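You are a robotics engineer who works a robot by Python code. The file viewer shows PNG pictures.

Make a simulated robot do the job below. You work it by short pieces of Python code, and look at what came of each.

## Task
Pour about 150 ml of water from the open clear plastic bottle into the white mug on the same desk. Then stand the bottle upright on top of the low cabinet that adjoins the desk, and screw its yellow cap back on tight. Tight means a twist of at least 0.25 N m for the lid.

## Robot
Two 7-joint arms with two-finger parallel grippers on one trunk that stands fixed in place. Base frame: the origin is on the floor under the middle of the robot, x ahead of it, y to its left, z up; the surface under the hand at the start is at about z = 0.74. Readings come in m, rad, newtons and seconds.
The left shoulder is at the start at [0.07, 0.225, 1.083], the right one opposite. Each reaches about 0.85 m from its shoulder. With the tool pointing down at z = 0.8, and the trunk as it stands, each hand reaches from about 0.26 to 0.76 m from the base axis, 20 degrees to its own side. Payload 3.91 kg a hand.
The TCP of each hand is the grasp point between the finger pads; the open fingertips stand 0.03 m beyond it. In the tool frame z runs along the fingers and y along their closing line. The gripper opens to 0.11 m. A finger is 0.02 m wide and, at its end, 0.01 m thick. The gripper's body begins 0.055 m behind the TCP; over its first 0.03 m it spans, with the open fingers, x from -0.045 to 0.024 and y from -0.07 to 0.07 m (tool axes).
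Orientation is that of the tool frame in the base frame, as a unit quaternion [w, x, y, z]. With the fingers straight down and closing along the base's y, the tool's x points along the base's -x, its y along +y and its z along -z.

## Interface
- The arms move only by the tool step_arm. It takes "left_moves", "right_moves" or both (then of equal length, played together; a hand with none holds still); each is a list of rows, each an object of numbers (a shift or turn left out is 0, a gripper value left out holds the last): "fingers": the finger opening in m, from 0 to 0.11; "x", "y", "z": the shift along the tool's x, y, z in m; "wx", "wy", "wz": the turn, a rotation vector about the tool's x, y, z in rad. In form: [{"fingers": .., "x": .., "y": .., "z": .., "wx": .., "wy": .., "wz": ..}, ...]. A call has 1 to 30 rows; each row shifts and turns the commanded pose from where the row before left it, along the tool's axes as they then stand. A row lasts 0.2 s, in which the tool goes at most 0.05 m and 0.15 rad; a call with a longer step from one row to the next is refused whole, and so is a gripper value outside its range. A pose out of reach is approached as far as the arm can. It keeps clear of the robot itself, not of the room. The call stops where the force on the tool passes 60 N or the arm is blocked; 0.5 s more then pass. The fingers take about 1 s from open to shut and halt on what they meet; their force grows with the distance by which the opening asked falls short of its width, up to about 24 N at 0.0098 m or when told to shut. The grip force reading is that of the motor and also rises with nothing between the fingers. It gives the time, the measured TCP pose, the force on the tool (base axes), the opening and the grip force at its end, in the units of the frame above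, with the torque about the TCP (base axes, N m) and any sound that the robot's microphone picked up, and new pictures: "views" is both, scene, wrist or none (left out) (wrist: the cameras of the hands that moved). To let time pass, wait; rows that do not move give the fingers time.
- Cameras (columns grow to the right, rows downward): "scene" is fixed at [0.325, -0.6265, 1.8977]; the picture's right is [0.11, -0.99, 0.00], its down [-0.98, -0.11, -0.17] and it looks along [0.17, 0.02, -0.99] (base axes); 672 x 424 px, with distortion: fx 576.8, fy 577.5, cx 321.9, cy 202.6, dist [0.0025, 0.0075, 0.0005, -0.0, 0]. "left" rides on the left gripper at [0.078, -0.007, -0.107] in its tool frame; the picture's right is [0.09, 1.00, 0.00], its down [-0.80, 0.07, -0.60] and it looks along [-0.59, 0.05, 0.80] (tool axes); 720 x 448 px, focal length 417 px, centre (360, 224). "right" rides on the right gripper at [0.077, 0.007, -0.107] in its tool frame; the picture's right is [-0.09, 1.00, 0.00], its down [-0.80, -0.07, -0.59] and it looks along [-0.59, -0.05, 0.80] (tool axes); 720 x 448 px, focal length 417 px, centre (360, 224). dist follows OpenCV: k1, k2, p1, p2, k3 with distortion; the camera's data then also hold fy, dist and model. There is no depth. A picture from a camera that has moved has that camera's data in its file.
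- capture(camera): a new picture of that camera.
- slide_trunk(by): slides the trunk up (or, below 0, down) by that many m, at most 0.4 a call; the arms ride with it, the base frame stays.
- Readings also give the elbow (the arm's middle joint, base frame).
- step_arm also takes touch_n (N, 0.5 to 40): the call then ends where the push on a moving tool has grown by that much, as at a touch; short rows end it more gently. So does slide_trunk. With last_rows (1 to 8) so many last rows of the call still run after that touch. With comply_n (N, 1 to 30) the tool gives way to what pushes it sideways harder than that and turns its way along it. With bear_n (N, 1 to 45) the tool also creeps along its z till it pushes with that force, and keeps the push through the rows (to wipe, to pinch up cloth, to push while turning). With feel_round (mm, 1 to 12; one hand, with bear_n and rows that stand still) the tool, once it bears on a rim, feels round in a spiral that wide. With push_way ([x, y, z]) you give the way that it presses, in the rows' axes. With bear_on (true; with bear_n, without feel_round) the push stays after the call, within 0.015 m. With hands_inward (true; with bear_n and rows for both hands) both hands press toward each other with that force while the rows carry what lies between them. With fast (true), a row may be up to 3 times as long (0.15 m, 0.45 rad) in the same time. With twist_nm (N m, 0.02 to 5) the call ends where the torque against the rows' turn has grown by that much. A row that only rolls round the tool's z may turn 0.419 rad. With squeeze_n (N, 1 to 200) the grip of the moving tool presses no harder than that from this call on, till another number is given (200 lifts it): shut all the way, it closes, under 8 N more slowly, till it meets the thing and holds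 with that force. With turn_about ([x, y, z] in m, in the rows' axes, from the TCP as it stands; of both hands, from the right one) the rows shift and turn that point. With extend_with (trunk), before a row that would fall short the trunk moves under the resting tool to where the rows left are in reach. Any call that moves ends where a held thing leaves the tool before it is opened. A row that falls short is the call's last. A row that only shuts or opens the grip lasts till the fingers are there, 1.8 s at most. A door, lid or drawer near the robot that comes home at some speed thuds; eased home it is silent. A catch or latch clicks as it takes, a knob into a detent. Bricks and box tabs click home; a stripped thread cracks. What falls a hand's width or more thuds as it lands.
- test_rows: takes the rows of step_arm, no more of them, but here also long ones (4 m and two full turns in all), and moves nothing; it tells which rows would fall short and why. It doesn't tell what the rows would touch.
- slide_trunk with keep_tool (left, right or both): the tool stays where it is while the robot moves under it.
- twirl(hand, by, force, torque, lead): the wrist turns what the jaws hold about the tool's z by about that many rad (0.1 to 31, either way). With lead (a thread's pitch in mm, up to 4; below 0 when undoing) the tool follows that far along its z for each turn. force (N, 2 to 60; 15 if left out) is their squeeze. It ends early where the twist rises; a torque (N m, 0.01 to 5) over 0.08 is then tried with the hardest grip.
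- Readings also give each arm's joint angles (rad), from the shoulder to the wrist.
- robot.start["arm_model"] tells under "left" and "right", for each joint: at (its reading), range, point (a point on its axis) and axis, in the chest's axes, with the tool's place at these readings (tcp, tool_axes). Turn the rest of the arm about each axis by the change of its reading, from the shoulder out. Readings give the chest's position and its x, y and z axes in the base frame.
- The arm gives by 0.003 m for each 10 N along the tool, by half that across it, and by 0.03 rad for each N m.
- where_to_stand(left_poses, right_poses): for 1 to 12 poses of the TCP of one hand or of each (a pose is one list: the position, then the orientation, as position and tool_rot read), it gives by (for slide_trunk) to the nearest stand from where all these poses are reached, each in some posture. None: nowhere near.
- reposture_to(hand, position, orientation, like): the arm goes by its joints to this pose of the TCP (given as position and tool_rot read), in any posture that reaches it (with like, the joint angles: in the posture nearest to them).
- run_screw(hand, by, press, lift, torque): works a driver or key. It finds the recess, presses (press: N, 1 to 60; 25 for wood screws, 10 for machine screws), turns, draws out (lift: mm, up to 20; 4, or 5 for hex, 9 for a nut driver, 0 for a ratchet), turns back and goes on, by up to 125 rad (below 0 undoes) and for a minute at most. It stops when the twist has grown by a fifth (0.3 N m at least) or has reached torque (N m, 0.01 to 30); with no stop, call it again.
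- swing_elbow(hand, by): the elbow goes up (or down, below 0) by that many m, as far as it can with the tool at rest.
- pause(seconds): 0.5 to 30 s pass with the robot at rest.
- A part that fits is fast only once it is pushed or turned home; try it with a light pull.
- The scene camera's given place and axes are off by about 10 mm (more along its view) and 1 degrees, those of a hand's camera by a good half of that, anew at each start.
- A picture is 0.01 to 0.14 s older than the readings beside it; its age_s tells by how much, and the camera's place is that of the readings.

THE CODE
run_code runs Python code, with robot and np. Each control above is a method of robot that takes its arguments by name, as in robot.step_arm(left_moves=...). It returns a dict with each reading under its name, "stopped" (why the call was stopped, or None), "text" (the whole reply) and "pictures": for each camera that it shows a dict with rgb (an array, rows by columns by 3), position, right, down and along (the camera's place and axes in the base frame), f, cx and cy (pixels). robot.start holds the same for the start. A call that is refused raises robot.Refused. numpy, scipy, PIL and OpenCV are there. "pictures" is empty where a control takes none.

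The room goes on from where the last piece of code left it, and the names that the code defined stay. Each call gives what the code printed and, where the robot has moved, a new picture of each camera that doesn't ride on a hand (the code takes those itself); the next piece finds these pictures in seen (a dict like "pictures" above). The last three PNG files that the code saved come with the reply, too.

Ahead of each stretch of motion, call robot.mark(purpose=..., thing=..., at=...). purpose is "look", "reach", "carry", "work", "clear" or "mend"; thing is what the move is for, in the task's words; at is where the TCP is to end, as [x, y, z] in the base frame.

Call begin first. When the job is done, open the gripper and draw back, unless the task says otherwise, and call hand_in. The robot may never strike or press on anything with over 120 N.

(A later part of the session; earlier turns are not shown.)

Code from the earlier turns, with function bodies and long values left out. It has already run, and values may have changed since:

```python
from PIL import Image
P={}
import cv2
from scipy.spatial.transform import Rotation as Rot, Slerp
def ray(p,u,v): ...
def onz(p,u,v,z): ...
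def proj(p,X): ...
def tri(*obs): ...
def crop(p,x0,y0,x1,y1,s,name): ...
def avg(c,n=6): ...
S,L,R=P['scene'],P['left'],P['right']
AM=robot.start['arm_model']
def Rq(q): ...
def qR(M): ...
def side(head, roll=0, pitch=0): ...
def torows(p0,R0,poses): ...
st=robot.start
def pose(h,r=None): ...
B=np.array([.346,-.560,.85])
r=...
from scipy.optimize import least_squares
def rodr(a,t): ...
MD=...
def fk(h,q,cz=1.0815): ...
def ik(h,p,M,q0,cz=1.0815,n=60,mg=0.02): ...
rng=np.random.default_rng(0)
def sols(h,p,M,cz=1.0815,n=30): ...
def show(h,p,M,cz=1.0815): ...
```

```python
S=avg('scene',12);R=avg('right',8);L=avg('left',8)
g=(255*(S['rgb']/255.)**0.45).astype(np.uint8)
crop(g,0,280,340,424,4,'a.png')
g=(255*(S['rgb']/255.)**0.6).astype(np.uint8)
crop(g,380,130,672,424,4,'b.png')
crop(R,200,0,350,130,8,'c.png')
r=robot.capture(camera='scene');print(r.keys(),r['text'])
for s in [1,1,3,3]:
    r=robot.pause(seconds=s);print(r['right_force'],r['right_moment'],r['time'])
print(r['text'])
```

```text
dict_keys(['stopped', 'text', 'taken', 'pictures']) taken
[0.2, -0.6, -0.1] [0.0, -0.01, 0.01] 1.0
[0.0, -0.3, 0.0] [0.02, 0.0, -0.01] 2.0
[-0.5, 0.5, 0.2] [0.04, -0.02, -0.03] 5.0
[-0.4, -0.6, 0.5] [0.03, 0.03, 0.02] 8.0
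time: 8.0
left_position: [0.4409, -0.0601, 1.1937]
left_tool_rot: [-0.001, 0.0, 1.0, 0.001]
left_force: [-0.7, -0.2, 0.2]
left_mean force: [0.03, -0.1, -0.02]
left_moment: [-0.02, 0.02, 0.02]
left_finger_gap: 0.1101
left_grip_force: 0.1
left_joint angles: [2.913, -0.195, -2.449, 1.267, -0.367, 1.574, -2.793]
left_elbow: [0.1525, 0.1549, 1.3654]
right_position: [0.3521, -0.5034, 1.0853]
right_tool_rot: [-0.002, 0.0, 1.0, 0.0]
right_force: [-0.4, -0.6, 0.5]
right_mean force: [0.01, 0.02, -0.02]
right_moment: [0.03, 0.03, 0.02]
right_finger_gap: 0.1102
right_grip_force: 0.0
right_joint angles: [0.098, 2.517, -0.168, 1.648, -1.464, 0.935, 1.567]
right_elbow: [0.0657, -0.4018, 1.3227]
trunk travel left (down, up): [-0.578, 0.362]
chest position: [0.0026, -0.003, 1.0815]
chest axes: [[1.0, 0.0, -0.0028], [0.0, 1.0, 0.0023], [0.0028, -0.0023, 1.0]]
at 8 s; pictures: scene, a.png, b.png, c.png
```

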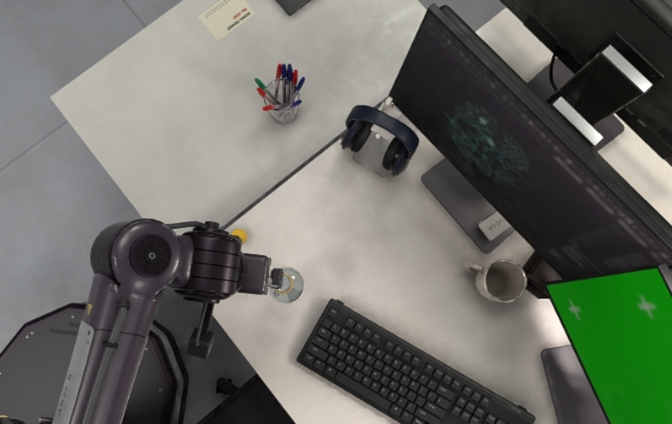

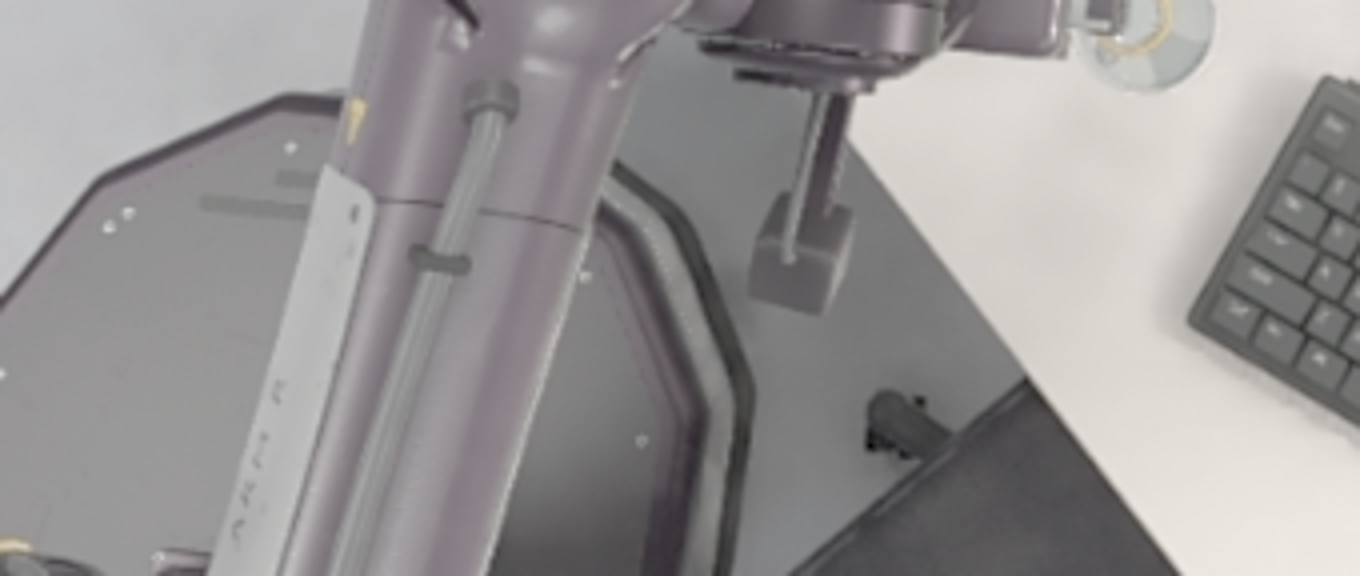

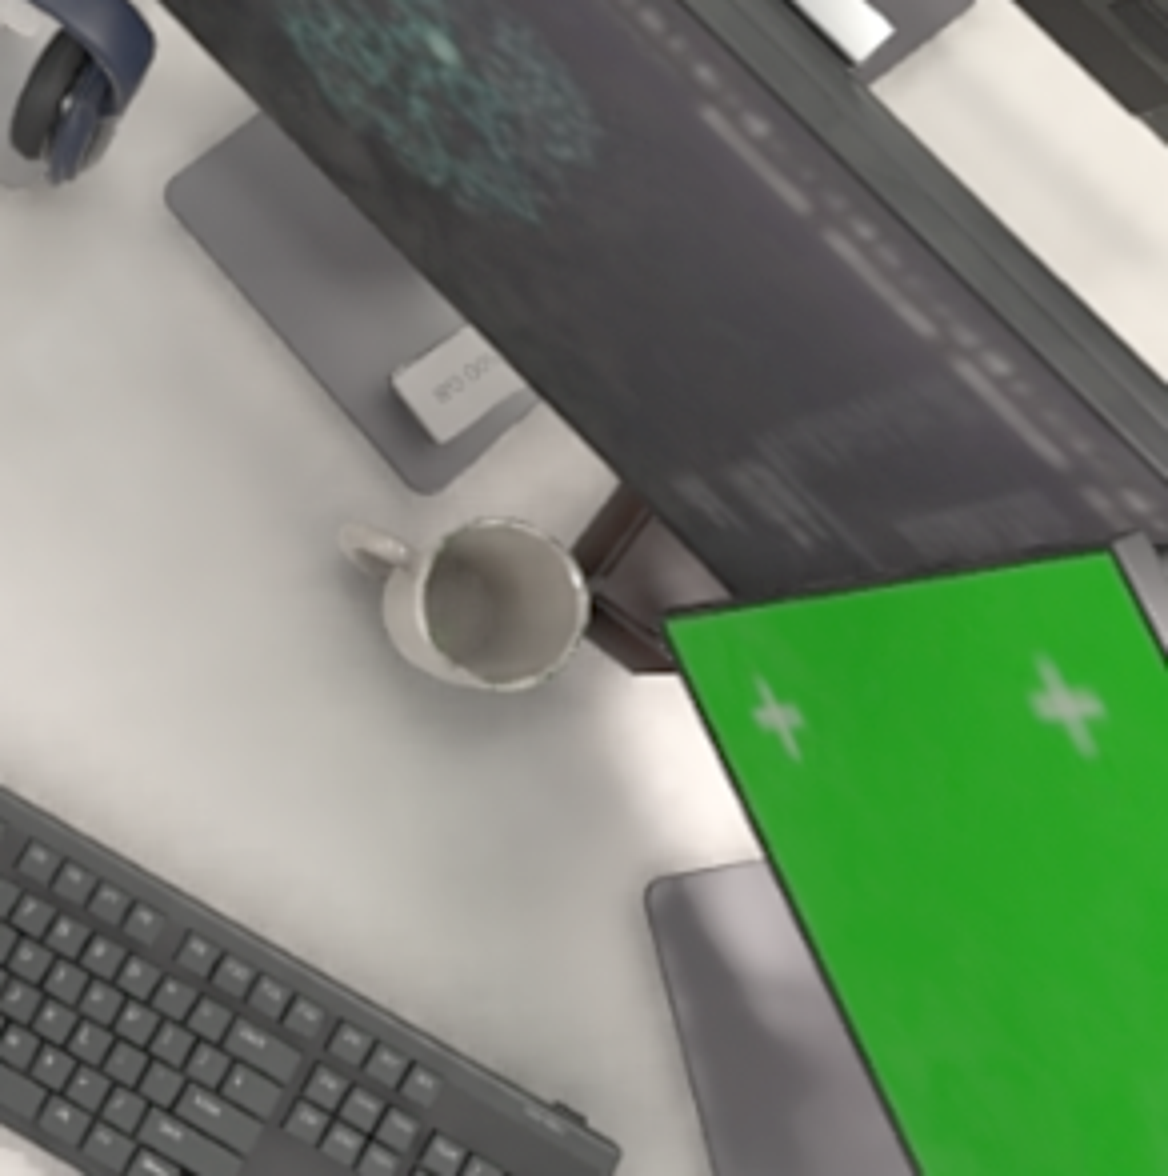

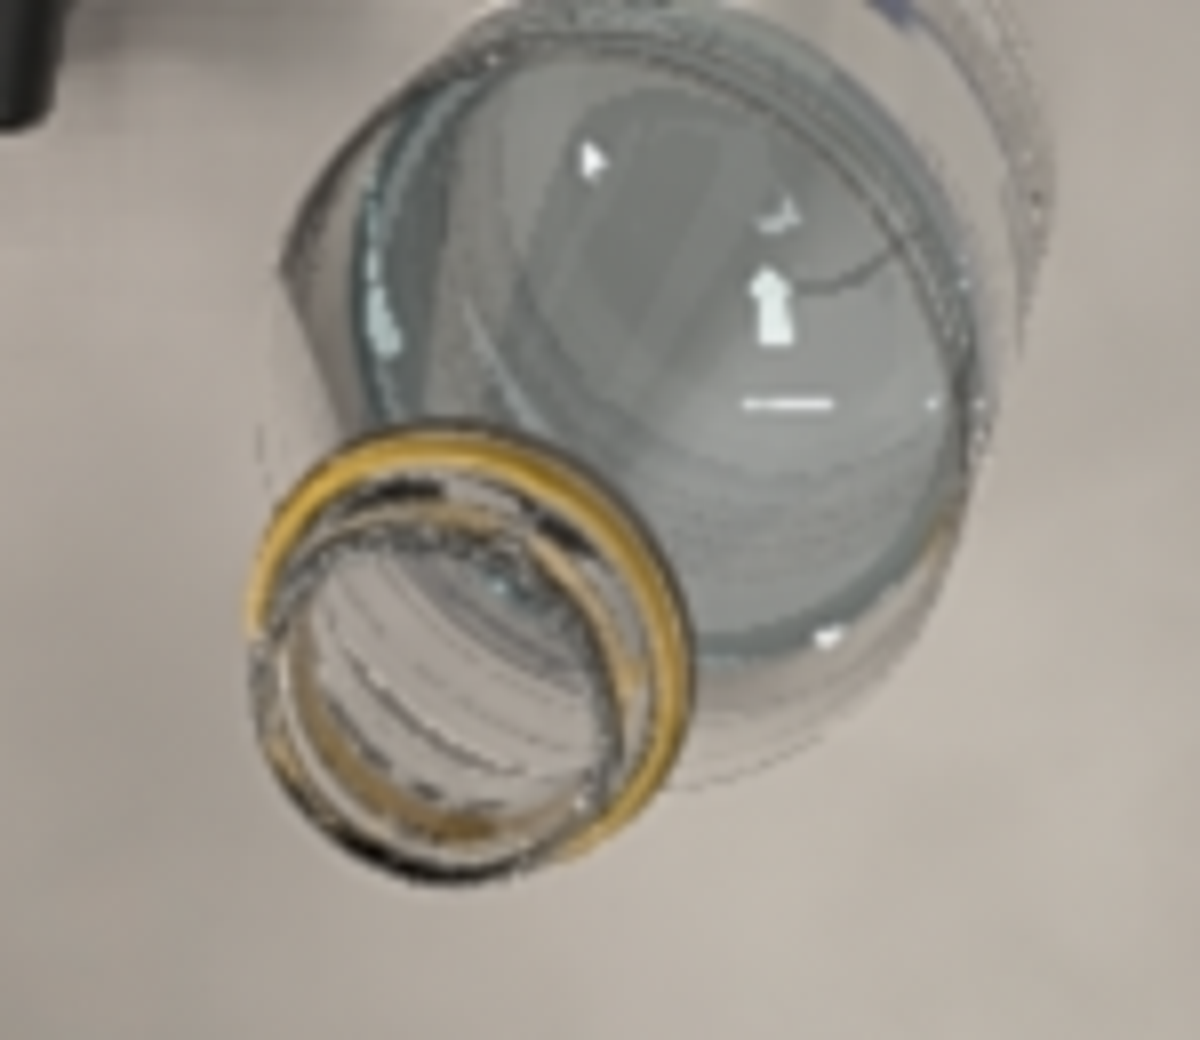

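```python
st=r
def best(h,p,M,cz,q0s,exmin=0.05):
    m=MD[h];mid=(m['lo']+m['hi'])/2;half=(m['hi']-m['lo'])/2;res=[]
    def f(q):
        t,Rm,pts,axs=fk(h,q,cz)
        mg=np.minimum(q-m['lo'],m['hi']-q)
        return np.r_[100*(p-t),30*Rot.from_matrix(M@Rm.T).as_rotvec(),np.maximum(0,.5-mg),10*max(0,exmin-pts[3][0])]
    for q0 in q0s:
        s=least_squares(f,np.clip(q0,m['lo']+.01,m['hi']-.01),bounds=(m['lo'],m['hi']),max_nfev=40)
        res.append((s.cost,s.x))
    c,q=min(res,key=lambda a:a[0]);return round(c,3),q.round(2),fk(h,q,cz)[2][3].round(2)
B=np.array([.346,-.560,.85])
for cz in [1.08,1.2]:
  for head in [-95,-75,-55]:
    for pitch in [0,18]:
      M=side(head,180,pitch)
      print(cz,head,pitch,'pre',*best('right',B-.08*M[:,2],M,cz,[[0,2,-1,2.1,0,-1.7,2.6],[0,2,-1,2.1,-.8,-1.7,-2.6]]),'| grasp',*best('right',B,M,cz,[[0,2,-1,2.1,0,-1.7,2.6],[0,2,-1,2.1,-.8,-1.7,-2.6]]))
p0,R0=pose('right')
for roll in [180,0]:
 for head in [-110,-95,-80,-60]:
    M=side(head,roll,18)
    r=robot.test_rows(right_moves=torows(p0,R0,[(B-.1*M[:,2]+[0,0,.12],side(head,roll,45)),(B-.09*M[:,2],M),(B,M),(B+[0,0,.06],M),([.3,-.8,.93],side(-85,roll,18))]))
    print(roll,head,r['text'])
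```

```text
1.08 -95 0 pre 33.894 [ 0.    1.5  -0.65  2.1   0.   -2.01  2.22] [ 0.09 -0.52  1.05] | grasp 4.432 [-0.24  1.51 -0.41  1.99  0.   -2.01  2.22] [ 0.08 -0.52  1.05]
1.08 -95 18 pre 13.734 [ 1.98  1.68 -2.57  2.26  0.42 -2.01  1.81] [ 0.06 -0.52  1.06] | grasp 0.117 [-0.61  1.33  0.13  2.08  0.21 -1.98  1.86] [ 0.05 -0.52  1.01]
1.08 -75 0 pre 3.463 [-0.61  1.78 -0.28  2.3   0.   -2.01  2.48] [ 0.12 -0.52  1.12] | grasp 0.077 [-0.48  1.79 -0.4   2.13 -0.   -1.88  2.48] [ 0.11 -0.52  1.13]
1.08 -75 18 pre 0.157 [ 0.76  1.74 -1.47  2.43  0.31 -1.88  1.96] [ 0.05 -0.52  1.11] | grasp 0.031 [ 0.52  1.74 -1.36  2.21  0.73 -1.66  1.66] [ 0.06 -0.52  1.11]
1.08 -55 0 pre 0.33 [-0.85  2.23 -0.43  2.39 -0.02 -1.96  3.  ] [ 0.21 -0.47  1.19] | grasp 0.088 [-0.58  1.88 -0.31  2.16 -1.04 -1.79 -2.76] [ 0.13 -0.51  1.14]
1.08 -55 18 pre 0.38 [ 0.85  1.85 -1.36  2.51 -1.36 -1.53 -2.9 ] [ 0.03 -0.52  1.13] | grasp 0.035 [ 0.29  1.92 -1.37  2.28  0.95 -1.21  1.57] [ 0.05 -0.51  1.16]
1.2 -95 0 pre 20.036 [ 0.55  1.17 -1.4   1.71  0.   -2.01  2.43] [ 0.14 -0.49  1.09] | grasp 0.835 [ 0.52  1.23 -1.37  1.64  0.   -2.01  2.43] [ 0.13 -0.5   1.1 ]
1.2 -95 18 pre 2.12 [ 0.01  1.19 -0.64  1.95  0.   -2.01  2.23] [ 0.09 -0.5   1.08] | grasp 0.065 [-0.12  1.22 -0.53  1.81  0.   -1.87  2.23] [ 0.07 -0.5   1.09]
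1.2 -75 0 pre 3.087 [ 1.18  1.23 -2.29  1.93 -0.02 -2.01  2.67] [ 0.17 -0.5   1.15] | grasp 0.121 [ 1.17  1.29 -2.21  1.8  -0.18 -1.89  2.78] [ 0.16 -0.51  1.15]
1.2 -75 18 pre 0.067 [ 0.69  1.48 -1.6   2.16  0.   -1.84  2.44] [ 0.1  -0.52  1.16] | grasp 0.006 [ 0.69  1.51 -1.6   1.96 -0.   -1.61  2.44] [ 0.09 -0.52  1.17]
1.2 -55 0 pre 1.205 [ 1.35  1.23 -2.57  1.99 -0.66 -2.01 -2.93] [ 0.18 -0.5   1.16] | grasp 0.126 [ 1.19  1.24 -2.26  1.76 -1.18 -1.91 -2.53] [ 0.17 -0.5   1.15]
1.2 -55 18 pre 0.125 [ 1.22  1.48 -2.12  2.18 -1.32 -1.77 -2.65] [ 0.11 -0.52  1.18] | grasp 0.101 [-1.09  2.12 -0.33  2.01  0.46 -1.43  2.57] [ 0.21 -0.49  1.25]
180 -110 right hand would fall short: row 1, 2, 3, 4, 5 (row 1: joint 5, 7 at its end (1 is at the shoulder); short by 0.044 m and 0.942 rad; another posture of the arm reaches the last pose; with extend_with the robot looks for a place from which the rows are in reach)
180 -95 right hand would fall short: row 1, 2, 3, 4, 5 (row 1: joint 5, 7 at its end (1 is at the shoulder); short by 0.039 m and 0.733 rad; another posture of the arm reaches the last pose; with extend_with the robot looks for a place from which the rows are in reach)
180 -80 right hand would fall short: row 1, 2, 3, 4, 5 (row 1: joint 5, 7 at its end (1 is at the shoulder); short by 0.032 m and 0.524 rad; another posture of the arm reaches the last pose; with extend_with the robot looks for a place from which the rows are in reach)
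180 -60 right hand would fall short: row 1, 2, 3, 4 (row 1: joint 4, 5, 7 at its end (1 is at the shoulder); short by 0.014 m and 0.175 rad; another posture of the arm reaches the last pose; with extend_with the robot looks for a place from which the rows are in reach)
0 -110 right hand would fall short: row 1, 2, 3, 4, 5 (row 1: joint 2, 5 at its end (1 is at the shoulder); short by 0.077 m and 1.187 rad; another posture of the arm reaches the last pose; with extend_with the robot looks for a place from which the rows are in reach)
0 -95 right hand would fall short: row 1, 2, 3, 4 (row 1: joint 2, 5 at its end (1 is at the shoulder); short by 0.072 m and 1.292 rad; another posture of the arm reaches the last pose; with extend_with the robot looks for a place from which the rows are in reach)
0 -80 right hand would fall short: row 2, 3, 4 (row 2: joint 2, 5 at its end (1 is at the shoulder); short by 0.076 m and 0.297 rad; another posture of the arm reaches the last pose; with extend_with the robot looks for a place from which the rows are in reach)
0 -60 right hand would fall short: row 1, 2, 3, 4 (row 1: joint 4, 5 at its end (1 is at the shoulder); short by 0.01 m and 0.175 rad; another posture of the arm reaches the last pose; with extend_with the robot looks for a place from which the rows are in reach)
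at 8 s; pictures: scene
```

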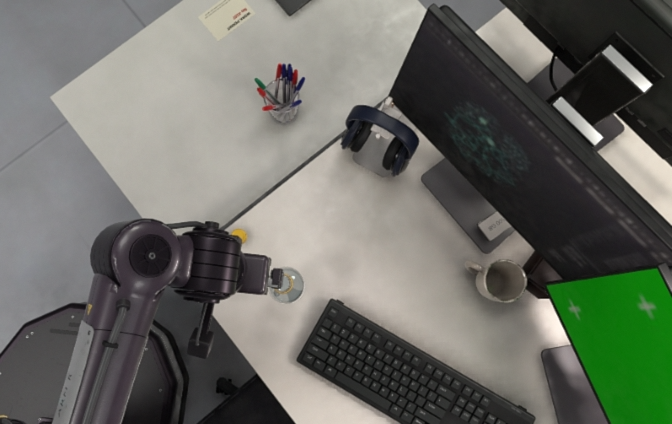

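```python
for cz in [1.08,1.16,1.24]:
  for head in [-45,-30,-15]:
    for pitch in [10,18]:
      M=side(head,180,pitch)
      print(cz,head,pitch,'pre',*best('right',B-.08*M[:,2],M,cz,[[0.3,2,-1.4,2.1,1,-.6,1.4]]),'| grasp',*best('right',B,M,cz,[[0.3,2,-1.4,2.1,1,-.6,1.4]]))
for head in [-45,-35,-25,-15]:
    M=side(head,180,18)
    r=robot.test_rows(right_moves=torows(p0,R0,[(B-.07*M[:,2]+[0,0,.11],side(head,180,45)),(B-.08*M[:,2],M),(B,M),(B+[0,0,.06],M),([.3,-.8,.93],side(-70,180,18)),([.3,-.93,.93],side(-85,180,18))]))
    print(head,r['text'])
```

```text
1.08 -45 10 pre 1.43 [ 1.3   1.99 -2.57  2.45  1.47 -0.65  0.83] [-0.04 -0.5   1.1 ] | grasp 0.108 [ 0.58  1.8  -1.79  2.19  1.38 -0.89  1.17] [ 0.04 -0.52  1.12]
1.08 -45 18 pre 0.313 [ 0.49  1.97 -1.85  2.51  1.47 -0.86  1.07] [ 0.02 -0.51  1.17] | grasp 0.034 [ 0.13  2.01 -1.34  2.27  0.99 -0.98  1.65] [ 0.06 -0.5   1.19]
1.08 -30 10 pre 0.29 [ 0.55  1.99 -2.1   2.35  1.47 -0.38  1.19] [ 0.   -0.51  1.17] | grasp 0.057 [ 0.31  1.92 -1.65  2.15  1.26 -0.57  1.41] [ 0.04 -0.51  1.16]
1.08 -30 18 pre 0.162 [ 0.17  2.16 -1.76  2.42  1.33 -0.48  1.42] [ 0.04 -0.49  1.23] | grasp 0.022 [ 0.17  2.07 -1.49  2.21  1.02 -0.61  1.63] [ 0.05 -0.5   1.21]
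1.08 -15 10 pre 0.157 [ 0.28  2.04 -1.95  2.16  1.47 -0.11  1.45] [ 0.03 -0.5   1.19] | grasp 0.039 [ 0.27  1.97 -1.67  2.04  1.23 -0.24  1.54] [ 0.04 -0.51  1.18]
1.08 -15 18 pre 0.097 [ 0.15  2.21 -1.81  2.24  1.3  -0.12  1.57] [ 0.04 -0.48  1.24] | grasp 0.009 [ 0.17  2.1  -1.55  2.1   1.06 -0.26  1.66] [ 0.05 -0.49  1.21]
1.16 -45 10 pre 9.155 [ 1.18  1.78 -2.57  2.23  1.47 -0.71  1.07] [ 0.01 -0.52  1.17] | grasp 0.135 [-0.78  1.48 -0.5   1.95  1.47 -0.83  1.12] [ 0.06 -0.52  1.12]
1.16 -45 18 pre 0.831 [ 1.19  1.78 -2.57  2.3   1.47 -0.79  1.02] [ 0.01 -0.52  1.17] | grasp 0.022 [ 0.84  1.69 -2.08  2.06  1.17 -0.9   1.36] [ 0.05 -0.53  1.17]
1.16 -30 10 pre 0.998 [ 1.03  1.8  -2.57  2.12  1.47 -0.39  1.18] [ 0.01 -0.52  1.18] | grasp 0.074 [ 0.7   1.65 -2.1   1.92  1.35 -0.56  1.35] [ 0.06 -0.53  1.16]
1.16 -30 18 pre 0.125 [ 0.42  1.84 -2.    2.21  1.4  -0.5   1.28] [ 0.04 -0.52  1.21] | grasp 0.01 [ 0.47  1.78 -1.8   2.01  1.1  -0.58  1.48] [ 0.05 -0.52  1.2 ]
1.16 -15 10 pre 0.204 [ 0.71  1.79 -2.35  1.94  1.47 -0.13  1.39] [ 0.02 -0.52  1.19] | grasp 0.046 [ 0.67  1.72 -2.1   1.82  1.26 -0.23  1.47] [ 0.05 -0.52  1.18]
1.16 -15 18 pre 0.074 [ 0.3   1.91 -1.95  2.06  1.33 -0.17  1.46] [ 0.04 -0.51  1.24] | grasp 0.008 [ 0.37  1.82 -1.76  1.91  1.08 -0.25  1.54] [ 0.05 -0.52  1.21]
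1.24 -45 10 pre 0.507 [-0.77  1.   -0.49  1.9   1.47 -0.46  0.85] [-0.04 -0.47  1.11] | grasp 0.09 [-0.38  1.22 -0.86  1.68  1.37 -0.7   1.15] [ 0.04 -0.5   1.13]
1.24 -45 18 pre 0.258 [-0.82  1.24 -0.53  2.02  1.47 -0.7   0.96] [ 0.   -0.51  1.16] | grasp 0.026 [-0.5   1.35 -0.75  1.8   1.19 -0.81  1.31] [ 0.05 -0.52  1.17]
1.24 -30 10 pre 0.277 [-0.89  1.26 -0.59  1.82  1.47 -0.34  1.16] [ 0.   -0.51  1.17] | grasp 0.057 [-0.5   1.33 -0.84  1.65  1.29 -0.45  1.33] [ 0.04 -0.51  1.16]
1.24 -30 18 pre 0.192 [-0.97  1.51 -0.64  1.94  1.47 -0.54  1.28] [ 0.05 -0.52  1.21] | grasp 0.016 [-0.67  1.47 -0.69  1.76  1.14 -0.55  1.45] [ 0.06 -0.52  1.2 ]
1.24 -15 10 pre 0.211 [-0.97  1.39 -0.64  1.66  1.47 -0.14  1.4 ] [ 0.02 -0.52  1.19] | grasp 0.043 [-0.62  1.38 -0.77  1.55  1.24 -0.17  1.46] [ 0.04 -0.52  1.18]
1.24 -15 18 pre 0.103 [ 0.39  1.62 -2.09  1.8   1.42 -0.26  1.46] [ 0.06 -0.53  1.24] | grasp 0.018 [-0.66  1.54 -0.8   1.66  1.16 -0.27  1.54] [ 0.07 -0.52  1.21]
-45 right hand would fall short: row 2, 3 (row 2: joint 4, 5 at its end (1 is at the shoulder); short by 0.107 m and 0.471 rad; another posture of the arm reaches the last pose; with extend_with the robot looks for a place from which the rows are in reach)
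-35 right hand would fall short: row 2, 3 (row 2: joint 4, 5 at its end (1 is at the shoulder); short by 0.089 m and 0.384 rad; another posture of the arm reaches the last pose; with extend_with the robot looks for a place from which the rows are in reach)
-25 right hand would fall short: row 2, 3, 4, 5 (row 2: joint 2, 5 at its end (1 is at the shoulder); short by 0.081 m and 0.367 rad; another posture of the arm reaches the last pose; with extend_with the robot looks for a place from which the rows are in reach)
-15 right hand would fall short: row 2, 3, 4, 5 (row 2: joint 2 at its end (1 is at the shoulder); short by 0.084 m and 0.367 rad; another posture of the arm reaches the last pose; with extend_with the robot looks for a place from which the rows are in reach)
at 8 s; pictures: scene
```

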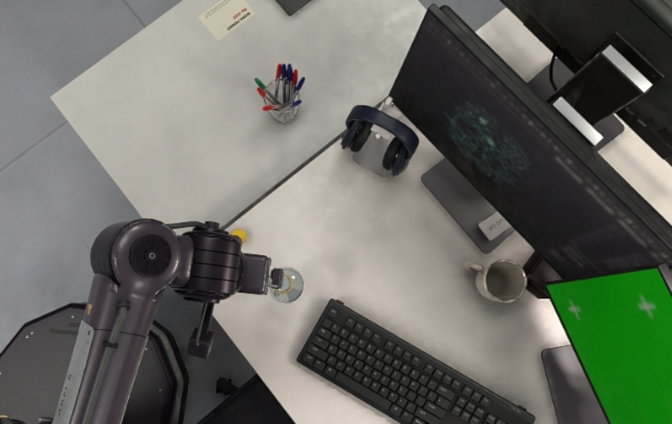

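```python
from scipy.interpolate import CubicSpline,PchipInterpolator
from scipy.spatial.transform import RotationSpline
def path(wps,v=0.025,w=0.10,n=None,ease=True,nmin=3):
    ps=np.array([np.array(a[0],float) for a in wps]);Rs=Rot.from_matrix([a[1] for a in wps])
    d=np.maximum(np.linalg.norm(np.diff(ps,axis=0),axis=1)/v,(Rs[:-1].inv()*Rs[1:]).magnitude()/w)+1e-6
    t=np.r_[0,np.cumsum(d)]
    cs=PchipInterpolator(t,ps);sl=Slerp(t,Rs)
    n=n or max(nmin,int(np.ceil(t[-1]))+(2 if ease else 0))
    wt=np.ones(n)
    if ease and n>=5: wt[[0,-1]]=.35;wt[[1,-2]]=.7
    s=np.minimum(np.cumsum(wt)/wt.sum()*t[-1],t[-1])
    return [(cs(a),sl(a).as_matrix()) for a in s]
def sim(h,poses,q=None,cz=None,every=3):
    q=np.array(q if q is not None else st[h+'_joint angles']);cz=cz or st['chest position'][2]
    for i,(p,M) in enumerate(poses):
        q,ok=ik(h,p,M,q,cz,mg=0.0)
        if i%every==0 or i==len(poses)-1 or not ok: print(i,ok,q.round(2),fk(h,q,cz)[2][3].round(2))
    return q
head=-25;M=side(head,180,18)
pp=path([(p0,R0),(B-.07*M[:,2]+[0,0,.11],side(head,180,45)),(B-.08*M[:,2],M),(B,M)]);sim('right',pp,every=2)
for head in [-35,-25,-15]:
  M=side(head,180,18)
  for back,up,pit in [(.09,.09,55),(.07,.11,30),(.1,.05,55),(.08,.06,35)]:
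    pp=path([(p0,R0),(B-back*M[:,2]+[0,0,up],side(head*.7,180,pit)),(B-.08*M[:,2],M),(B,M)])
    print(head,back,up,pit,len(pp),robot.test_rows(right_moves=torows(p0,R0,pp))['text'][:200])
```

```text
0 True [ 0.13  2.49 -0.18  1.67 -1.45  0.9   1.61] [ 0.06 -0.41  1.32]
2 True [ 0.41  2.38 -0.27  1.83 -1.4   0.72  1.77] [ 0.   -0.44  1.29]
4 True [ 0.76  2.33 -0.49  2.02 -1.32  0.53  1.91] [-0.06 -0.45  1.24]
6 True [ 1.07  2.38 -0.74  2.19 -1.19  0.35  2.01] [-0.11 -0.44  1.2 ]
8 True [ 1.28  2.49 -1.    2.35 -1.02  0.15  2.05] [-0.15 -0.42  1.16]
10 True [ 1.82  2.57 -1.38  2.45 -1.1  -0.14  1.84] [-0.16 -0.41  1.03]
11 False [ 1.95  2.57 -1.51  2.47 -1.06 -0.22  1.69] [-0.15 -0.41  0.99]
12 True [ 0.31  2.57 -1.67  2.48  0.78 -0.26  1.79] [-0.01 -0.41  1.31]
14 True [ 0.47  2.22 -1.95  2.38  1.14 -0.3   1.43] [-0.01 -0.47  1.23]
16 True [ 0.51  2.13 -1.84  2.27  1.02 -0.38  1.49] [-0.   -0.49  1.2 ]
18 True [ 0.53  2.08 -1.74  2.19  0.89 -0.43  1.56] [ 0.   -0.5   1.19]
-35 0.09 0.09 55 20 right hand would fall short: row 12, 13, 14, 15, 16 (row 12: joint 2, 4, 5 at its end (1 is at the shoulder); short by 0.013 m and 0.087 rad; another posture of the arm reaches the last pose; with ext
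-35 0.07 0.11 30 21 right hand would fall short: row 13, 14, 15, 16, 17, 18 (row 13: joint 2, 4, 5 at its end (1 is at the shoulder); short by 0.015 m and 0.07 rad; another posture of the arm reaches the last pose; with 
-35 0.1 0.05 55 20 right hand would fall short: row 11, 12, 13, 14, 15, 16 (row 11: joint 2, 4 at its end (1 is at the shoulder); short by 0.007 m and 0.07 rad; another posture of the arm reaches the last pose; with ext
-35 0.08 0.06 35 20 right hand would fall short: row 12, 13, 14, 15, 16, 17 (row 12: joint 2, 5 at its end (1 is at the shoulder); short by 0.014 m and 0.087 rad; another posture of the arm reaches the last pose; with ex
-25 0.09 0.09 55 19 right hand would fall short: row 11, 12, 13, 14, 15 (row 11: joint 2, 5 at its end (1 is at the shoulder); short by 0.014 m and 0.087 rad; another posture of the arm reaches the last pose; with extend
-25 0.07 0.11 30 21 right hand would fall short: row 12, 13, 14, 15, 16, 17 (row 12: joint 2, 5 at its end (1 is at the shoulder); short by 0.004 m and 0.017 rad; another posture of the arm reaches the last pose; with ex
-25 0.1 0.05 55 20 right hand would fall short: row 11, 12, 13, 14, 15, 16 (row 11: joint 2, 5 at its end (1 is at the shoulder); short by 0.009 m and 0.087 rad; another posture of the arm reaches the last pose; with ex
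-25 0.08 0.06 35 19 right hand would fall short: row 11, 12, 13, 14, 15 (row 11: joint 2 at its end (1 is at the shoulder); short by 0.012 m and 0.07 rad; another posture of the arm reaches the last pose; with extend_wit
-15 0.09 0.09 55 19 right hand would fall short: row 10, 11, 12, 13, 14, 15 (row 10: joint 2, 5 at its end (1 is at the shoulder); short by 0.004 m and 0.017 rad; another posture of the arm reaches the last pose; with ex
-15 0.07 0.11 30 21 right hand would fall short: row 12, 13, 14, 15, 16, 17 (row 12: joint 2, 5 at its end (1 is at the shoulder); short by 0.004 m and 0.017 rad; another posture of the arm reaches the last pose; with ex
-15 0.1 0.05 55 20 right hand would fall short: row 11, 12, 13, 14, 15, 16 (row 11: joint 2, 5 at its end (1 is at the shoulder); short by 0.008 m and 0.087 rad; another posture of the arm reaches the last pose; with ex
-15 0.08 0.06 35 19 right hand would fall short: row 11, 12, 13, 14, 15 (row 11: joint 2 at its end (1 is at the shoulder); short by 0.011 m and 0.07 rad; another posture of the arm reaches the last pose; with extend_wit
at 8 s; pictures: scene
```

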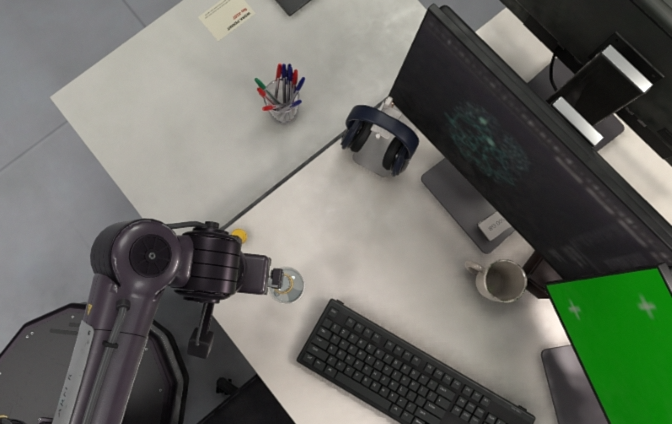

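```python
HP=[[x,y,z] for x in(-.01,.01) for y in(-.07,-.055,.055,.07) for z in np.linspace(-.055,.03,6)]+[[x,y,z] for x in(-.045,0,.024) for y in np.linspace(-.07,.07,7) for z in(-.055,-.085,-.13)]+[[x,y,z] for x in(.06,.1) for y in(-.02,.03) for z in(-.095,-.14)]
HP=np.array(HP)
def clear_b(p,M,b=(.346,-.56),top=.965):
    X=p+HP@M.T;r=np.hypot(X[:,0]-b[0],X[:,1]-b[1])
    rb=np.interp(X[:,2],[top-.06,top-.025],[.034,.018])
    return np.hypot(np.maximum(r-rb,0),np.maximum(X[:,2]-top,0)).min(),X[:,2].min()
q0=np.array(st['right_joint angles'])
for cz,head,back,up in [(1.08,-30,.085,.02),(1.18,-30,.085,.02),(1.18,-25,.1,.04),(1.18,-33,.085,.03)]:
    M=side(head,180,18);p=B-back*M[:,2]+[0,0,up]
    c,q1,e=best('right',p,M,cz,[[0.,2,-1.4,2.1,1,-.6,1.4]],exmin=.03);print(cz,head,p,c,q1,e)
    for s in np.linspace(0,1,9):
        t,Rm,pts,_=fk('right',q0+(q1-q0)*s,cz);print('   ',t.round(3),np.round(clear_b(t,Rm),3),pts[3].round(2),pts[4].round(2))
```

```text
1.08 -30 [ 0.276  -0.5196  0.8963] 0.179 [ 0.24  2.27 -1.8   2.48  1.26 -0.44  1.46] [ 0.02 -0.47  1.25]
    [ 0.349 -0.502  1.088] [0.093 1.058] [ 0.06 -0.4   1.32] [ 0.35 -0.44  1.32]
    [ 0.354 -0.549  1.021] [0.043 0.984] [ 0.06 -0.41  1.32] [ 0.33 -0.48  1.26]
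    [ 0.359 -0.57   0.955] [0.007 0.914] [ 0.06 -0.42  1.31] [ 0.31 -0.5   1.2 ]
    [ 0.36  -0.567  0.898] [0.    0.853] [ 0.05 -0.43  1.3 ] [ 0.27 -0.52  1.14]
    [ 0.359 -0.546  0.857] [0.   0.81] [ 0.04 -0.44  1.29] [ 0.23 -0.52  1.08]
    [ 0.354 -0.521  0.84 ] [0.    0.794] [ 0.04 -0.45  1.28] [ 0.18 -0.51  1.04]
    [ 0.343 -0.503  0.846] [0.    0.805] [ 0.03 -0.46  1.27] [ 0.13 -0.49  1.  ]
    [ 0.319 -0.503  0.868] [0.    0.816] [ 0.03 -0.46  1.26] [ 0.09 -0.46  0.98]
    [ 0.276 -0.521  0.896] [0.038 0.83 ] [ 0.02 -0.47  1.25] [ 0.05 -0.42  0.97]
1.18 -30 [ 0.276  -0.5196  0.8963] 0.114 [ 0.57  1.86 -2.13  2.23  1.38 -0.47  1.26] [ 0.02 -0.52  1.23]
    [ 0.349 -0.502  1.188] [0.193 1.158] [ 0.06 -0.4   1.42] [ 0.35 -0.44  1.42]
    [ 0.354 -0.561  1.116] [0.121 1.081] [ 0.05 -0.43  1.4 ] [ 0.32 -0.5   1.36]
    [ 0.362 -0.59   1.041] [0.038 1.002] [ 0.04 -0.45  1.38] [ 0.29 -0.54  1.28]
    [ 0.369 -0.59   0.974] [0.    0.931] [ 0.03 -0.46  1.36] [ 0.25 -0.56  1.21]
    [ 0.374 -0.57   0.925] [0.   0.88] [ 0.02 -0.48  1.33] [ 0.21 -0.56  1.13]
    [ 0.372 -0.543  0.898] [0.    0.855] [ 0.02 -0.49  1.31] [ 0.17 -0.54  1.07]
    [ 0.358 -0.522  0.89 ] [0.    0.845] [ 0.02 -0.5   1.28] [ 0.13 -0.51  1.02]
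    [ 0.327 -0.514  0.892] [0.    0.831] [ 0.02 -0.51  1.26] [ 0.09 -0.47  0.98]
    [ 0.277 -0.52   0.896] [0.039 0.83 ] [ 0.02 -0.52  1.23] [ 0.05 -0.42  0.97]
1.18 -25 [ 0.2598 -0.5198  0.9209] 0.121 [ 0.43  1.98 -2.07  2.27  1.36 -0.31  1.32] [ 0.02 -0.51  1.27]
    [ 0.349 -0.502  1.188] [0.193 1.158] [ 0.06 -0.4   1.42] [ 0.35 -0.44  1.42]
    [ 0.353 -0.556  1.116] [0.123 1.081] [ 0.06 -0.42  1.41] [ 0.33 -0.49  1.36]
    [ 0.356 -0.582  1.042] [0.042 1.004] [ 0.05 -0.44  1.39] [ 0.3  -0.53  1.28]
    [ 0.357 -0.581  0.976] [0.008 0.936] [ 0.04 -0.46  1.37] [ 0.26 -0.55  1.21]
    [ 0.356 -0.562  0.927] [0.009 0.885] [ 0.03 -0.47  1.35] [ 0.21 -0.55  1.15]
    [ 0.349 -0.535  0.9  ] [0.   0.86] [ 0.03 -0.48  1.33] [ 0.16 -0.54  1.09]
    [ 0.334 -0.515  0.895] [0.    0.859] [ 0.02 -0.49  1.31] [ 0.11 -0.51  1.04]
    [ 0.306 -0.509  0.903] [0.    0.849] [ 0.02 -0.5   1.29] [ 0.07 -0.48  1.01]
    [ 0.26  -0.519  0.918] [0.055 0.853] [ 0.02 -0.51  1.27] [ 0.02 -0.43  1.  ]
1.18 -33 [ 0.2782 -0.516   0.9063] 0.136 [ 0.58  1.87 -2.12  2.28  1.4  -0.53  1.21] [ 0.02 -0.52  1.24]
    [ 0.349 -0.502  1.188] [0.193 1.158] [ 0.06 -0.4   1.42] [ 0.35 -0.44  1.42]
    [ 0.355 -0.56   1.115] [0.12 1.08] [ 0.05 -0.43  1.4 ] [ 0.32 -0.5   1.36]
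    [ 0.363 -0.588  1.041] [0.037 1.   ] [ 0.04 -0.45  1.38] [ 0.29 -0.53  1.28]
    [ 0.372 -0.585  0.975] [0.002 0.931] [ 0.03 -0.46  1.36] [ 0.25 -0.55  1.21]
    [ 0.379 -0.563  0.929] [0.002 0.882] [ 0.02 -0.48  1.34] [ 0.21 -0.55  1.13]
    [ 0.378 -0.535  0.905] [0.   0.86] [ 0.02 -0.49  1.31] [ 0.17 -0.53  1.07]
    [ 0.364 -0.515  0.899] [0.    0.851] [ 0.02 -0.5   1.28] [ 0.13 -0.5   1.02]
    [ 0.331 -0.509  0.903] [0.    0.839] [ 0.02 -0.51  1.26] [ 0.09 -0.46  0.99]
    [ 0.278 -0.517  0.906] [0.04 0.84] [ 0.02 -0.52  1.24] [ 0.05 -0.41  0.97]
at 8 s; pictures: none, as the robot has not moved
```

```python
import time
def simq(h,poses,q,cz):
    Q=[];E=[];bad=0
    for p,M in poses:
        q,ok=ik(h,p,M,q,cz,n=6,mg=0.0);bad+=not ok;Q.append(q);E.append(fk(h,q,cz)[2][3])
    return np.array(Q),np.array(E),bad
def bez(pa,Ra,pb,Rb,x,n=18):
    out=[];w=Rot.from_matrix(Rb@Ra.T).as_rotvec()
    for s in (np.linspace(0,1,n+1)[1:] if np.isscalar(n) else n):
        b1,b2=3*s*(1-s)**2,3*s*s*(1-s)
        out.append((pa+(pb-pa)*s+b1*x[0:3]+b2*x[3:6],Rot.from_rotvec(w*s+b1*x[6:9]+b2*x[9:12]).as_matrix()@Ra))
    return out
def mk(x,cz):
    head=-22+x[12]*30;M=side(head,180,18);p=B-.085*M[:,2]+[0,0,.02]
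    a=bez(p0+[0,0,cz-1.0815],R0,p,M,x,14)
    return a,[(p+(B-p)*s,M) for s in(.33,.66,1)]
def cost(x,cz):
    a,b=mk(x,cz);Q,E,bad=simq('right',a+b,q0,cz);m=MD['right']
    mg=np.minimum(Q-m['lo'],m['hi']-Q)[2:]
    cl=min(clear_b(*pp)[0] for pp in a)
    return bad+30*np.maximum(0,0.02-E[:,0]).max()+3*np.maximum(0,.2-mg).max(0).sum()+100*max(0,.03-cl)+.3*np.linalg.norm(np.diff(np.r_[[q0],Q],axis=0),axis=1).sum()+10*(x[:6]**2).sum()+.5*(x[6:12]**2).sum()+3*x[12]**2
res={}
for cz in [1.0815,1.18]:
    t0=time.time();mu=np.zeros(13);mu[[0,3]]=-.04;sg=np.r_[[.05]*6,[.35]*6,.2];bb=(1e9,None)
    while time.time()-t0<25:
        X=mu+sg*rng.standard_normal((50,13));c=np.array([cost(x,cz) for x in X]);i=np.argsort(c)[:10]
        if c[i[0]]<bb[0]:bb=(c[i[0]],X[i[0]])
        sg=.7*sg+.3*np.sqrt(((X[i]-mu)**2).mean(0));mu=X[i].mean(0)
    res[cz]=bb;print(cz,bb)
    a,b=mk(bb[1],cz);sim('right',a+b,q0,cz,every=2);print([round(clear_b(*pp)[0],3) for pp in a])
a,b=mk(res[1.0815][1],1.0815);print(robot.test_rows(right_moves=torows(p0,R0,a+b))['text'])
```

```text
1.0815 (np.float64(7.741461605199195), array([ 0.0749, -0.0495, -0.0557,  0.1692, -0.0678,  0.0546, -0.1459,  0.0245, -0.1407, -0.0739,  0.5936, -0.1369,  0.1384]))
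0 True [ 0.15  2.42 -0.18  1.7  -1.38  0.78  1.72] [ 0.06 -0.43  1.31]
2 True [ 0.22  2.3  -0.23  1.77 -1.27  0.56  1.88] [ 0.04 -0.45  1.28]
4 True [ 0.28  2.22 -0.29  1.8  -1.19  0.4   1.98] [ 0.04 -0.47  1.26]
6 True [ 0.41  2.17 -0.41  1.87 -1.11  0.26  2.03] [ 0.02 -0.48  1.24]
8 True [ 0.65  2.19 -0.68  2.   -0.96  0.12  2.07] [-0.02 -0.48  1.22]
10 True [ 0.93  2.34 -1.08  2.21 -0.63 -0.03  2.  ] [-0.08 -0.45  1.21]
12 True [ 0.87  2.57 -1.63  2.38  0.2  -0.11  1.7 ] [-0.12 -0.41  1.24]
14 True [ 0.88  2.38 -2.01  2.31  0.71 -0.08  1.44] [-0.09 -0.45  1.21]
16 True [ 0.96  2.17 -1.98  2.16  0.67 -0.18  1.47] [-0.06 -0.48  1.16]
[np.float64(0.069), np.float64(0.052), np.float64(0.044), np.float64(0.044), np.float64(0.048), np.float64(0.053), np.float64(0.053), np.float64(0.049), np.float64(0.043), np.float64(0.029), np.float64(0.025), np.float64(0.024), np.float64(0.024), np.float64(0.04)]
1.18 (np.float64(3.528856107951247), array([ 0.0882, -0.0978, -0.0441,  0.158 , -0.0449, -0.0052, -0.4005,  0.3135, -0.1796, -0.66  ,  0.092 , -0.0876,  0.0269]))
0 True [ 0.08  2.44 -0.17  1.68 -1.38  0.76  1.72] [ 0.07 -0.42  1.41]
2 True [ 0.09  2.34 -0.2   1.8  -1.24  0.42  1.96] [ 0.07 -0.44  1.39]
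4 True [ 0.12  2.25 -0.29  1.93 -1.12  0.08  2.14] [ 0.07 -0.46  1.37]
6 True [ 0.21  2.18 -0.47  2.07 -0.96 -0.25  2.25] [ 0.05 -0.48  1.35]
8 True [ 0.34  2.18 -0.79  2.21 -0.61 -0.56  2.2 ] [ 0.03 -0.48  1.34]
10 True [ 0.33  2.22 -1.24  2.3   0.21 -0.71  1.83] [ 0.02 -0.48  1.34]
12 True [ 0.21  2.03 -1.67  2.24  1.11 -0.5   1.42] [ 0.04 -0.5   1.29]
14 True [ 0.21  1.84 -1.79  2.06  1.32 -0.36  1.44] [ 0.05 -0.52  1.24]
16 True [ 0.27  1.74 -1.69  1.9   1.13 -0.41  1.53] [ 0.06 -0.52  1.21]
[np.float64(0.165), np.float64(0.135), np.float64(0.107), np.float64(0.085), np.float64(0.071), np.float64(0.065), np.float64(0.064), np.float64(0.06), np.float64(0.042), np.float64(0.025), np.float64(0.024), np.float64(0.024), np.float64(0.023), np.float64(0.04)]
right hand would fall short: row 13, 14 (row 13: joint 2 at its end (1 is at the shoulder); short by 0.011 m and 0.052 rad; another posture of the arm reaches the last pose; with extend_with the robot looks for a place from which the rows are in reach)
at 8 s; pictures: scene
```

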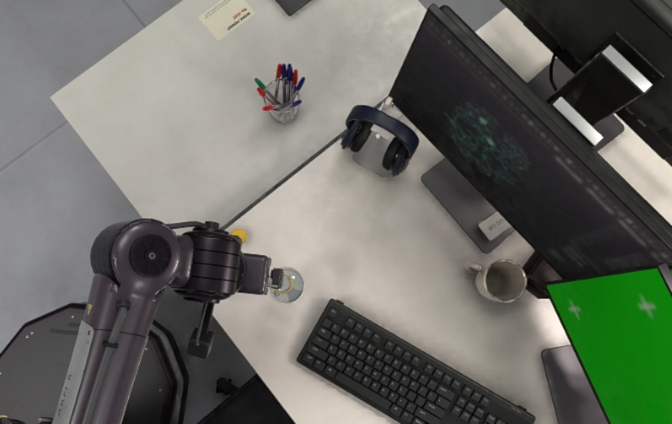

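```python
def hp(M): return np.degrees([np.arctan2(M[1,2],M[0,2]),-np.arcsin(M[2,2]),np.arcsin(M[2,1])]).round(0)
cz=1.18
a,b=mk(res[cz][1],cz)
for p,M in a+b: print(p.round(3),hp(M))
Q,E,bad=simq('right',a+b,q0,cz);qg=Q[-1];Mg=b[-1][1]
def tilt(head,th): 
    h=np.radians(head);return Rot.from_rotvec(-np.radians(th)*np.array([np.cos(h),np.sin(h),0])).as_matrix()@side(head,180,18)
print('pour');H=-80
qp=sim('right',path([(B,Mg),(B+[0,0,.06],Mg),([.33,-.75,.91],side(-55,180,18)),([.29,-.96,.91],tilt(H,30)),([.28,-.975,.87],tilt(H,90))]),qg,cz,every=5)
print('place');C=np.array([.57,-.27,.80])
qc=sim('right',path([([.28,-.975,.87],tilt(H,90)),([.29,-.96,.91],tilt(H,30)),([.35,-.75,.91],side(-55,180,18)),([.46,-.5,.91],side(-10,180,18)),(C+[0,0,.08],side(25,180,18)),(C,side(25,180,18))]),qp,cz,every=6)
ql=np.array(st['left_joint angles']);pl,Rl=pose('left');pl=pl+[0,0,.1]
for hd in [-40,-60,-80]:
  for roll in [180,0]:
    M=side(hd,roll,18);print('left',hd,roll)
    Q,E,bad=simq('left',path([(pl,Rl),(C-.1*M[:,2],M),(C,M)]),ql,cz);print(bad,Q[-1].round(2),E[-1])
show('left',C,side(-60,180,18),cz)
```

```text
[ 0.365 -0.524  1.155] [-77.  84.  -6.]
[ 0.377 -0.54   1.129] [-73.  78. -11.]
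[ 0.387 -0.553  1.104] [-70.  72. -15.]
[ 0.395 -0.562  1.081] [-66.  67. -19.]
[ 0.401 -0.568  1.06 ] [-63.  61. -22.]
[ 0.404 -0.57   1.04 ] [-59.  56. -24.]
[ 0.404 -0.571  1.022] [-56.  50. -24.]
[ 0.4   -0.569  1.003] [-52.  45. -24.]
[ 0.391 -0.565  0.986] [-47.  40. -22.]
[ 0.378 -0.56   0.968] [-43.  36. -19.]
[ 0.36  -0.553  0.951] [-38.  31. -16.]
[ 0.337 -0.546  0.933] [-33.  27. -11.]
[ 0.307 -0.539  0.915] [-27.  23.  -6.]
[ 0.271 -0.531  0.896] [-21.  18.  -0.]
[ 0.296 -0.54   0.881] [-21.  18.  -0.]
[ 0.32  -0.55   0.866] [-21.  18.  -0.]
[ 0.346 -0.56   0.85 ] [-21.  18.  -0.]
pour
0 True [ 0.28  1.77 -1.68  1.93  1.12 -0.4   1.53] [ 0.06 -0.52  1.22]
5 True [ 0.33  1.94 -1.62  2.05  0.99 -0.58  1.64] [ 0.04 -0.51  1.27]
10 True [ 0.45  1.91 -1.54  1.74  0.49 -0.72  2.11] [ 0.03 -0.51  1.26]
15 True [ 0.53  1.73 -1.41  1.24 -0.02 -0.64  2.14] [ 0.06 -0.52  1.21]
20 True [ 0.64  1.42 -1.32  0.67 -0.21 -0.65  1.76] [ 0.11 -0.52  1.13]
25 True [ 0.73  1.17 -1.46  0.29 -0.17 -0.66  1.31] [ 0.16 -0.49  1.08]
26 False [ 0.67  1.07 -1.22  0.12 -0.   -0.63  0.97] [ 0.18 -0.48  1.06]
27 False [ 0.69  1.02 -1.26  0.05  0.02 -0.63  0.89] [ 0.18 -0.47  1.05]
28 False [ 0.64  1.09 -1.32  0.19 -0.02 -0.71  0.91] [ 0.17 -0.48  1.06]
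29 False [ 0.65  1.02 -1.35  0.1   0.02 -0.71  0.81] [ 0.18 -0.47  1.05]
30 False [ 0.64  1.   -1.38  0.07  0.02 -0.72  0.77] [ 0.18 -0.47  1.04]
31 False [ 0.64  0.99 -1.39  0.07  0.02 -0.73  0.76] [ 0.18 -0.47  1.04]
place
0 False [ 0.64  1.01 -1.38  0.09  0.02 -0.73  0.78] [ 0.18 -0.47  1.04]
1 False [ 0.63  1.07 -1.37  0.18 -0.03 -0.73  0.88] [ 0.17 -0.48  1.05]
2 False [ 0.7   0.95 -1.32  0.03  0.03 -0.61  0.83] [ 0.2  -0.46  1.04]
3 False [ 0.69  1.02 -1.26  0.05  0.02 -0.62  0.9 ] [ 0.18 -0.47  1.05]
4 False [ 0.67  1.07 -1.22  0.12 -0.   -0.63  0.98] [ 0.18 -0.48  1.06]
6 True [ 0.69  0.97 -0.15  0.03  0.49 -0.29  0.02] [ 0.19 -0.47  1.06]
7 False [ 0.77  0.97  0.4   0.03  0.54 -0.02 -0.45] [ 0.2  -0.48  1.08]
8 False [ 0.78  0.98  0.44  0.03  0.51 -0.02 -0.4 ] [ 0.2  -0.48  1.08]
9 False [ 0.79  0.99  0.47  0.03  0.48 -0.02 -0.35] [ 0.19 -0.48  1.08]
10 False [ 0.8   0.99  0.5   0.03  0.45 -0.02 -0.29] [ 0.19 -0.48  1.09]
11 False [ 0.79  1.01  0.53  0.03  0.4  -0.02 -0.24] [ 0.19 -0.48  1.09]
12 False [ 0.78  1.01  0.53  0.03  0.34 -0.02 -0.19] [ 0.19 -0.49  1.09]
13 False [ 0.76  1.01  0.51  0.03  0.28 -0.02 -0.11] [ 0.19 -0.49  1.08]
14 False [ 0.74  1.01  0.4   0.03  0.22 -0.02  0.06] [ 0.19 -0.48  1.08]
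15 False [ 0.7   1.    0.08  0.03  0.17 -0.02  0.46] [ 0.19 -0.48  1.07]
16 False [ 0.64  0.99 -0.63  0.03  0.18 -0.02  1.25] [ 0.19 -0.47  1.05]
17 False [ 0.47  0.91 -0.54  0.03  0.5   0.13  1.36] [ 0.17 -0.46  1.02]
18 False [ 0.27  0.93 -1.05  0.03  0.8   0.14  2.11] [ 0.13 -0.46  1.  ]
19 False [ 0.23  0.87 -0.97  0.03  0.98  0.    1.95] [ 0.13 -0.44  0.98]
20 False [ 0.09  0.85 -0.97  0.03  1.23  0.04  2.03] [ 0.1  -0.44  0.97]
21 False [-0.03  0.86 -0.97  0.03  1.35  0.17  2.26] [ 0.08 -0.44  0.97]
22 False [ 0.07  0.92 -1.08  0.03  1.24  0.39  2.51] [ 0.09 -0.45  0.99]
23 False [-0.04  0.96 -1.24  0.03  1.39  0.15  2.5 ] [ 0.07 -0.46  0.99]
24 False [ 0.02  0.94 -1.24  0.03  1.39  0.26  2.54] [ 0.08 -0.46  0.99]
30 True [ 0.82  1.79 -1.74  2.    0.63 -0.34  1.48] [ 0.03 -0.52  1.21]
36 True [ 0.89  1.5  -1.64  2.    0.45 -0.31  1.32] [ 0.1  -0.52  1.16]
42 True [ 0.9   1.27 -1.64  1.79  0.36 -0.08  1.26] [ 0.15 -0.51  1.11]
45 True [ 0.82  1.14 -1.68  1.62  0.48 -0.03  1.24] [ 0.17 -0.49  1.08]
left -40 180
11 [ 1.87 -0.4  -2.57  1.53 -0.3  -0.85 -3.  ] [0.3345 0.0973 1.2439]
left -40 0
0 [ 1.06 -0.23 -2.04  0.86  0.3  -0.49 -1.59] [0.3168 0.1369 1.0328]
left -60 180
15 [ 2.03 -0.4  -2.57  1.61 -0.12 -0.71 -3.  ] [0.3206 0.0974 1.2859]
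left -60 0
0 [ 1.06 -0.16 -1.95  0.81  0.23 -0.03 -1.74] [0.3228 0.1591 1.0314]
left -80 180
18 [ 2.16 -0.4  -2.57  1.48 -0.04 -0.28 -3.  ] [0.3041 0.0975 1.3187]
left -80 0
0 [ 1.04 -0.25 -1.84  0.48  0.05  0.54 -1.93] [0.3136 0.1304 1.0315]
    [ 0.48 -0.38 -0.44  0.78 -0.42 -0.18 -0.18] elbow [0.21 0.1  0.94] margin 0.02
    [ 0.57 -0.26 -0.78  0.8  -0.32 -0.07  0.17] elbow [0.24 0.13 0.95] margin 0.14
    [ 0.74 -0.15 -1.22  0.82 -0.12  0.01  0.64] elbow [0.27 0.16 0.97] margin 0.25
    [ 0.92 -0.12 -1.62  0.83  0.08  0.02  1.05] elbow [0.3  0.17 1.  ] margin 0.28
    [ 1.15 -0.2  -2.16  0.8   0.32 -0.07  1.61] elbow [0.33 0.15 1.05] margin 0.2
    [ 1.28 -0.32 -2.54  0.78  0.43 -0.2   2.01] elbow [0.33 0.12 1.08] margin 0.03
at 8 s; pictures: none, as the robot has not moved
```

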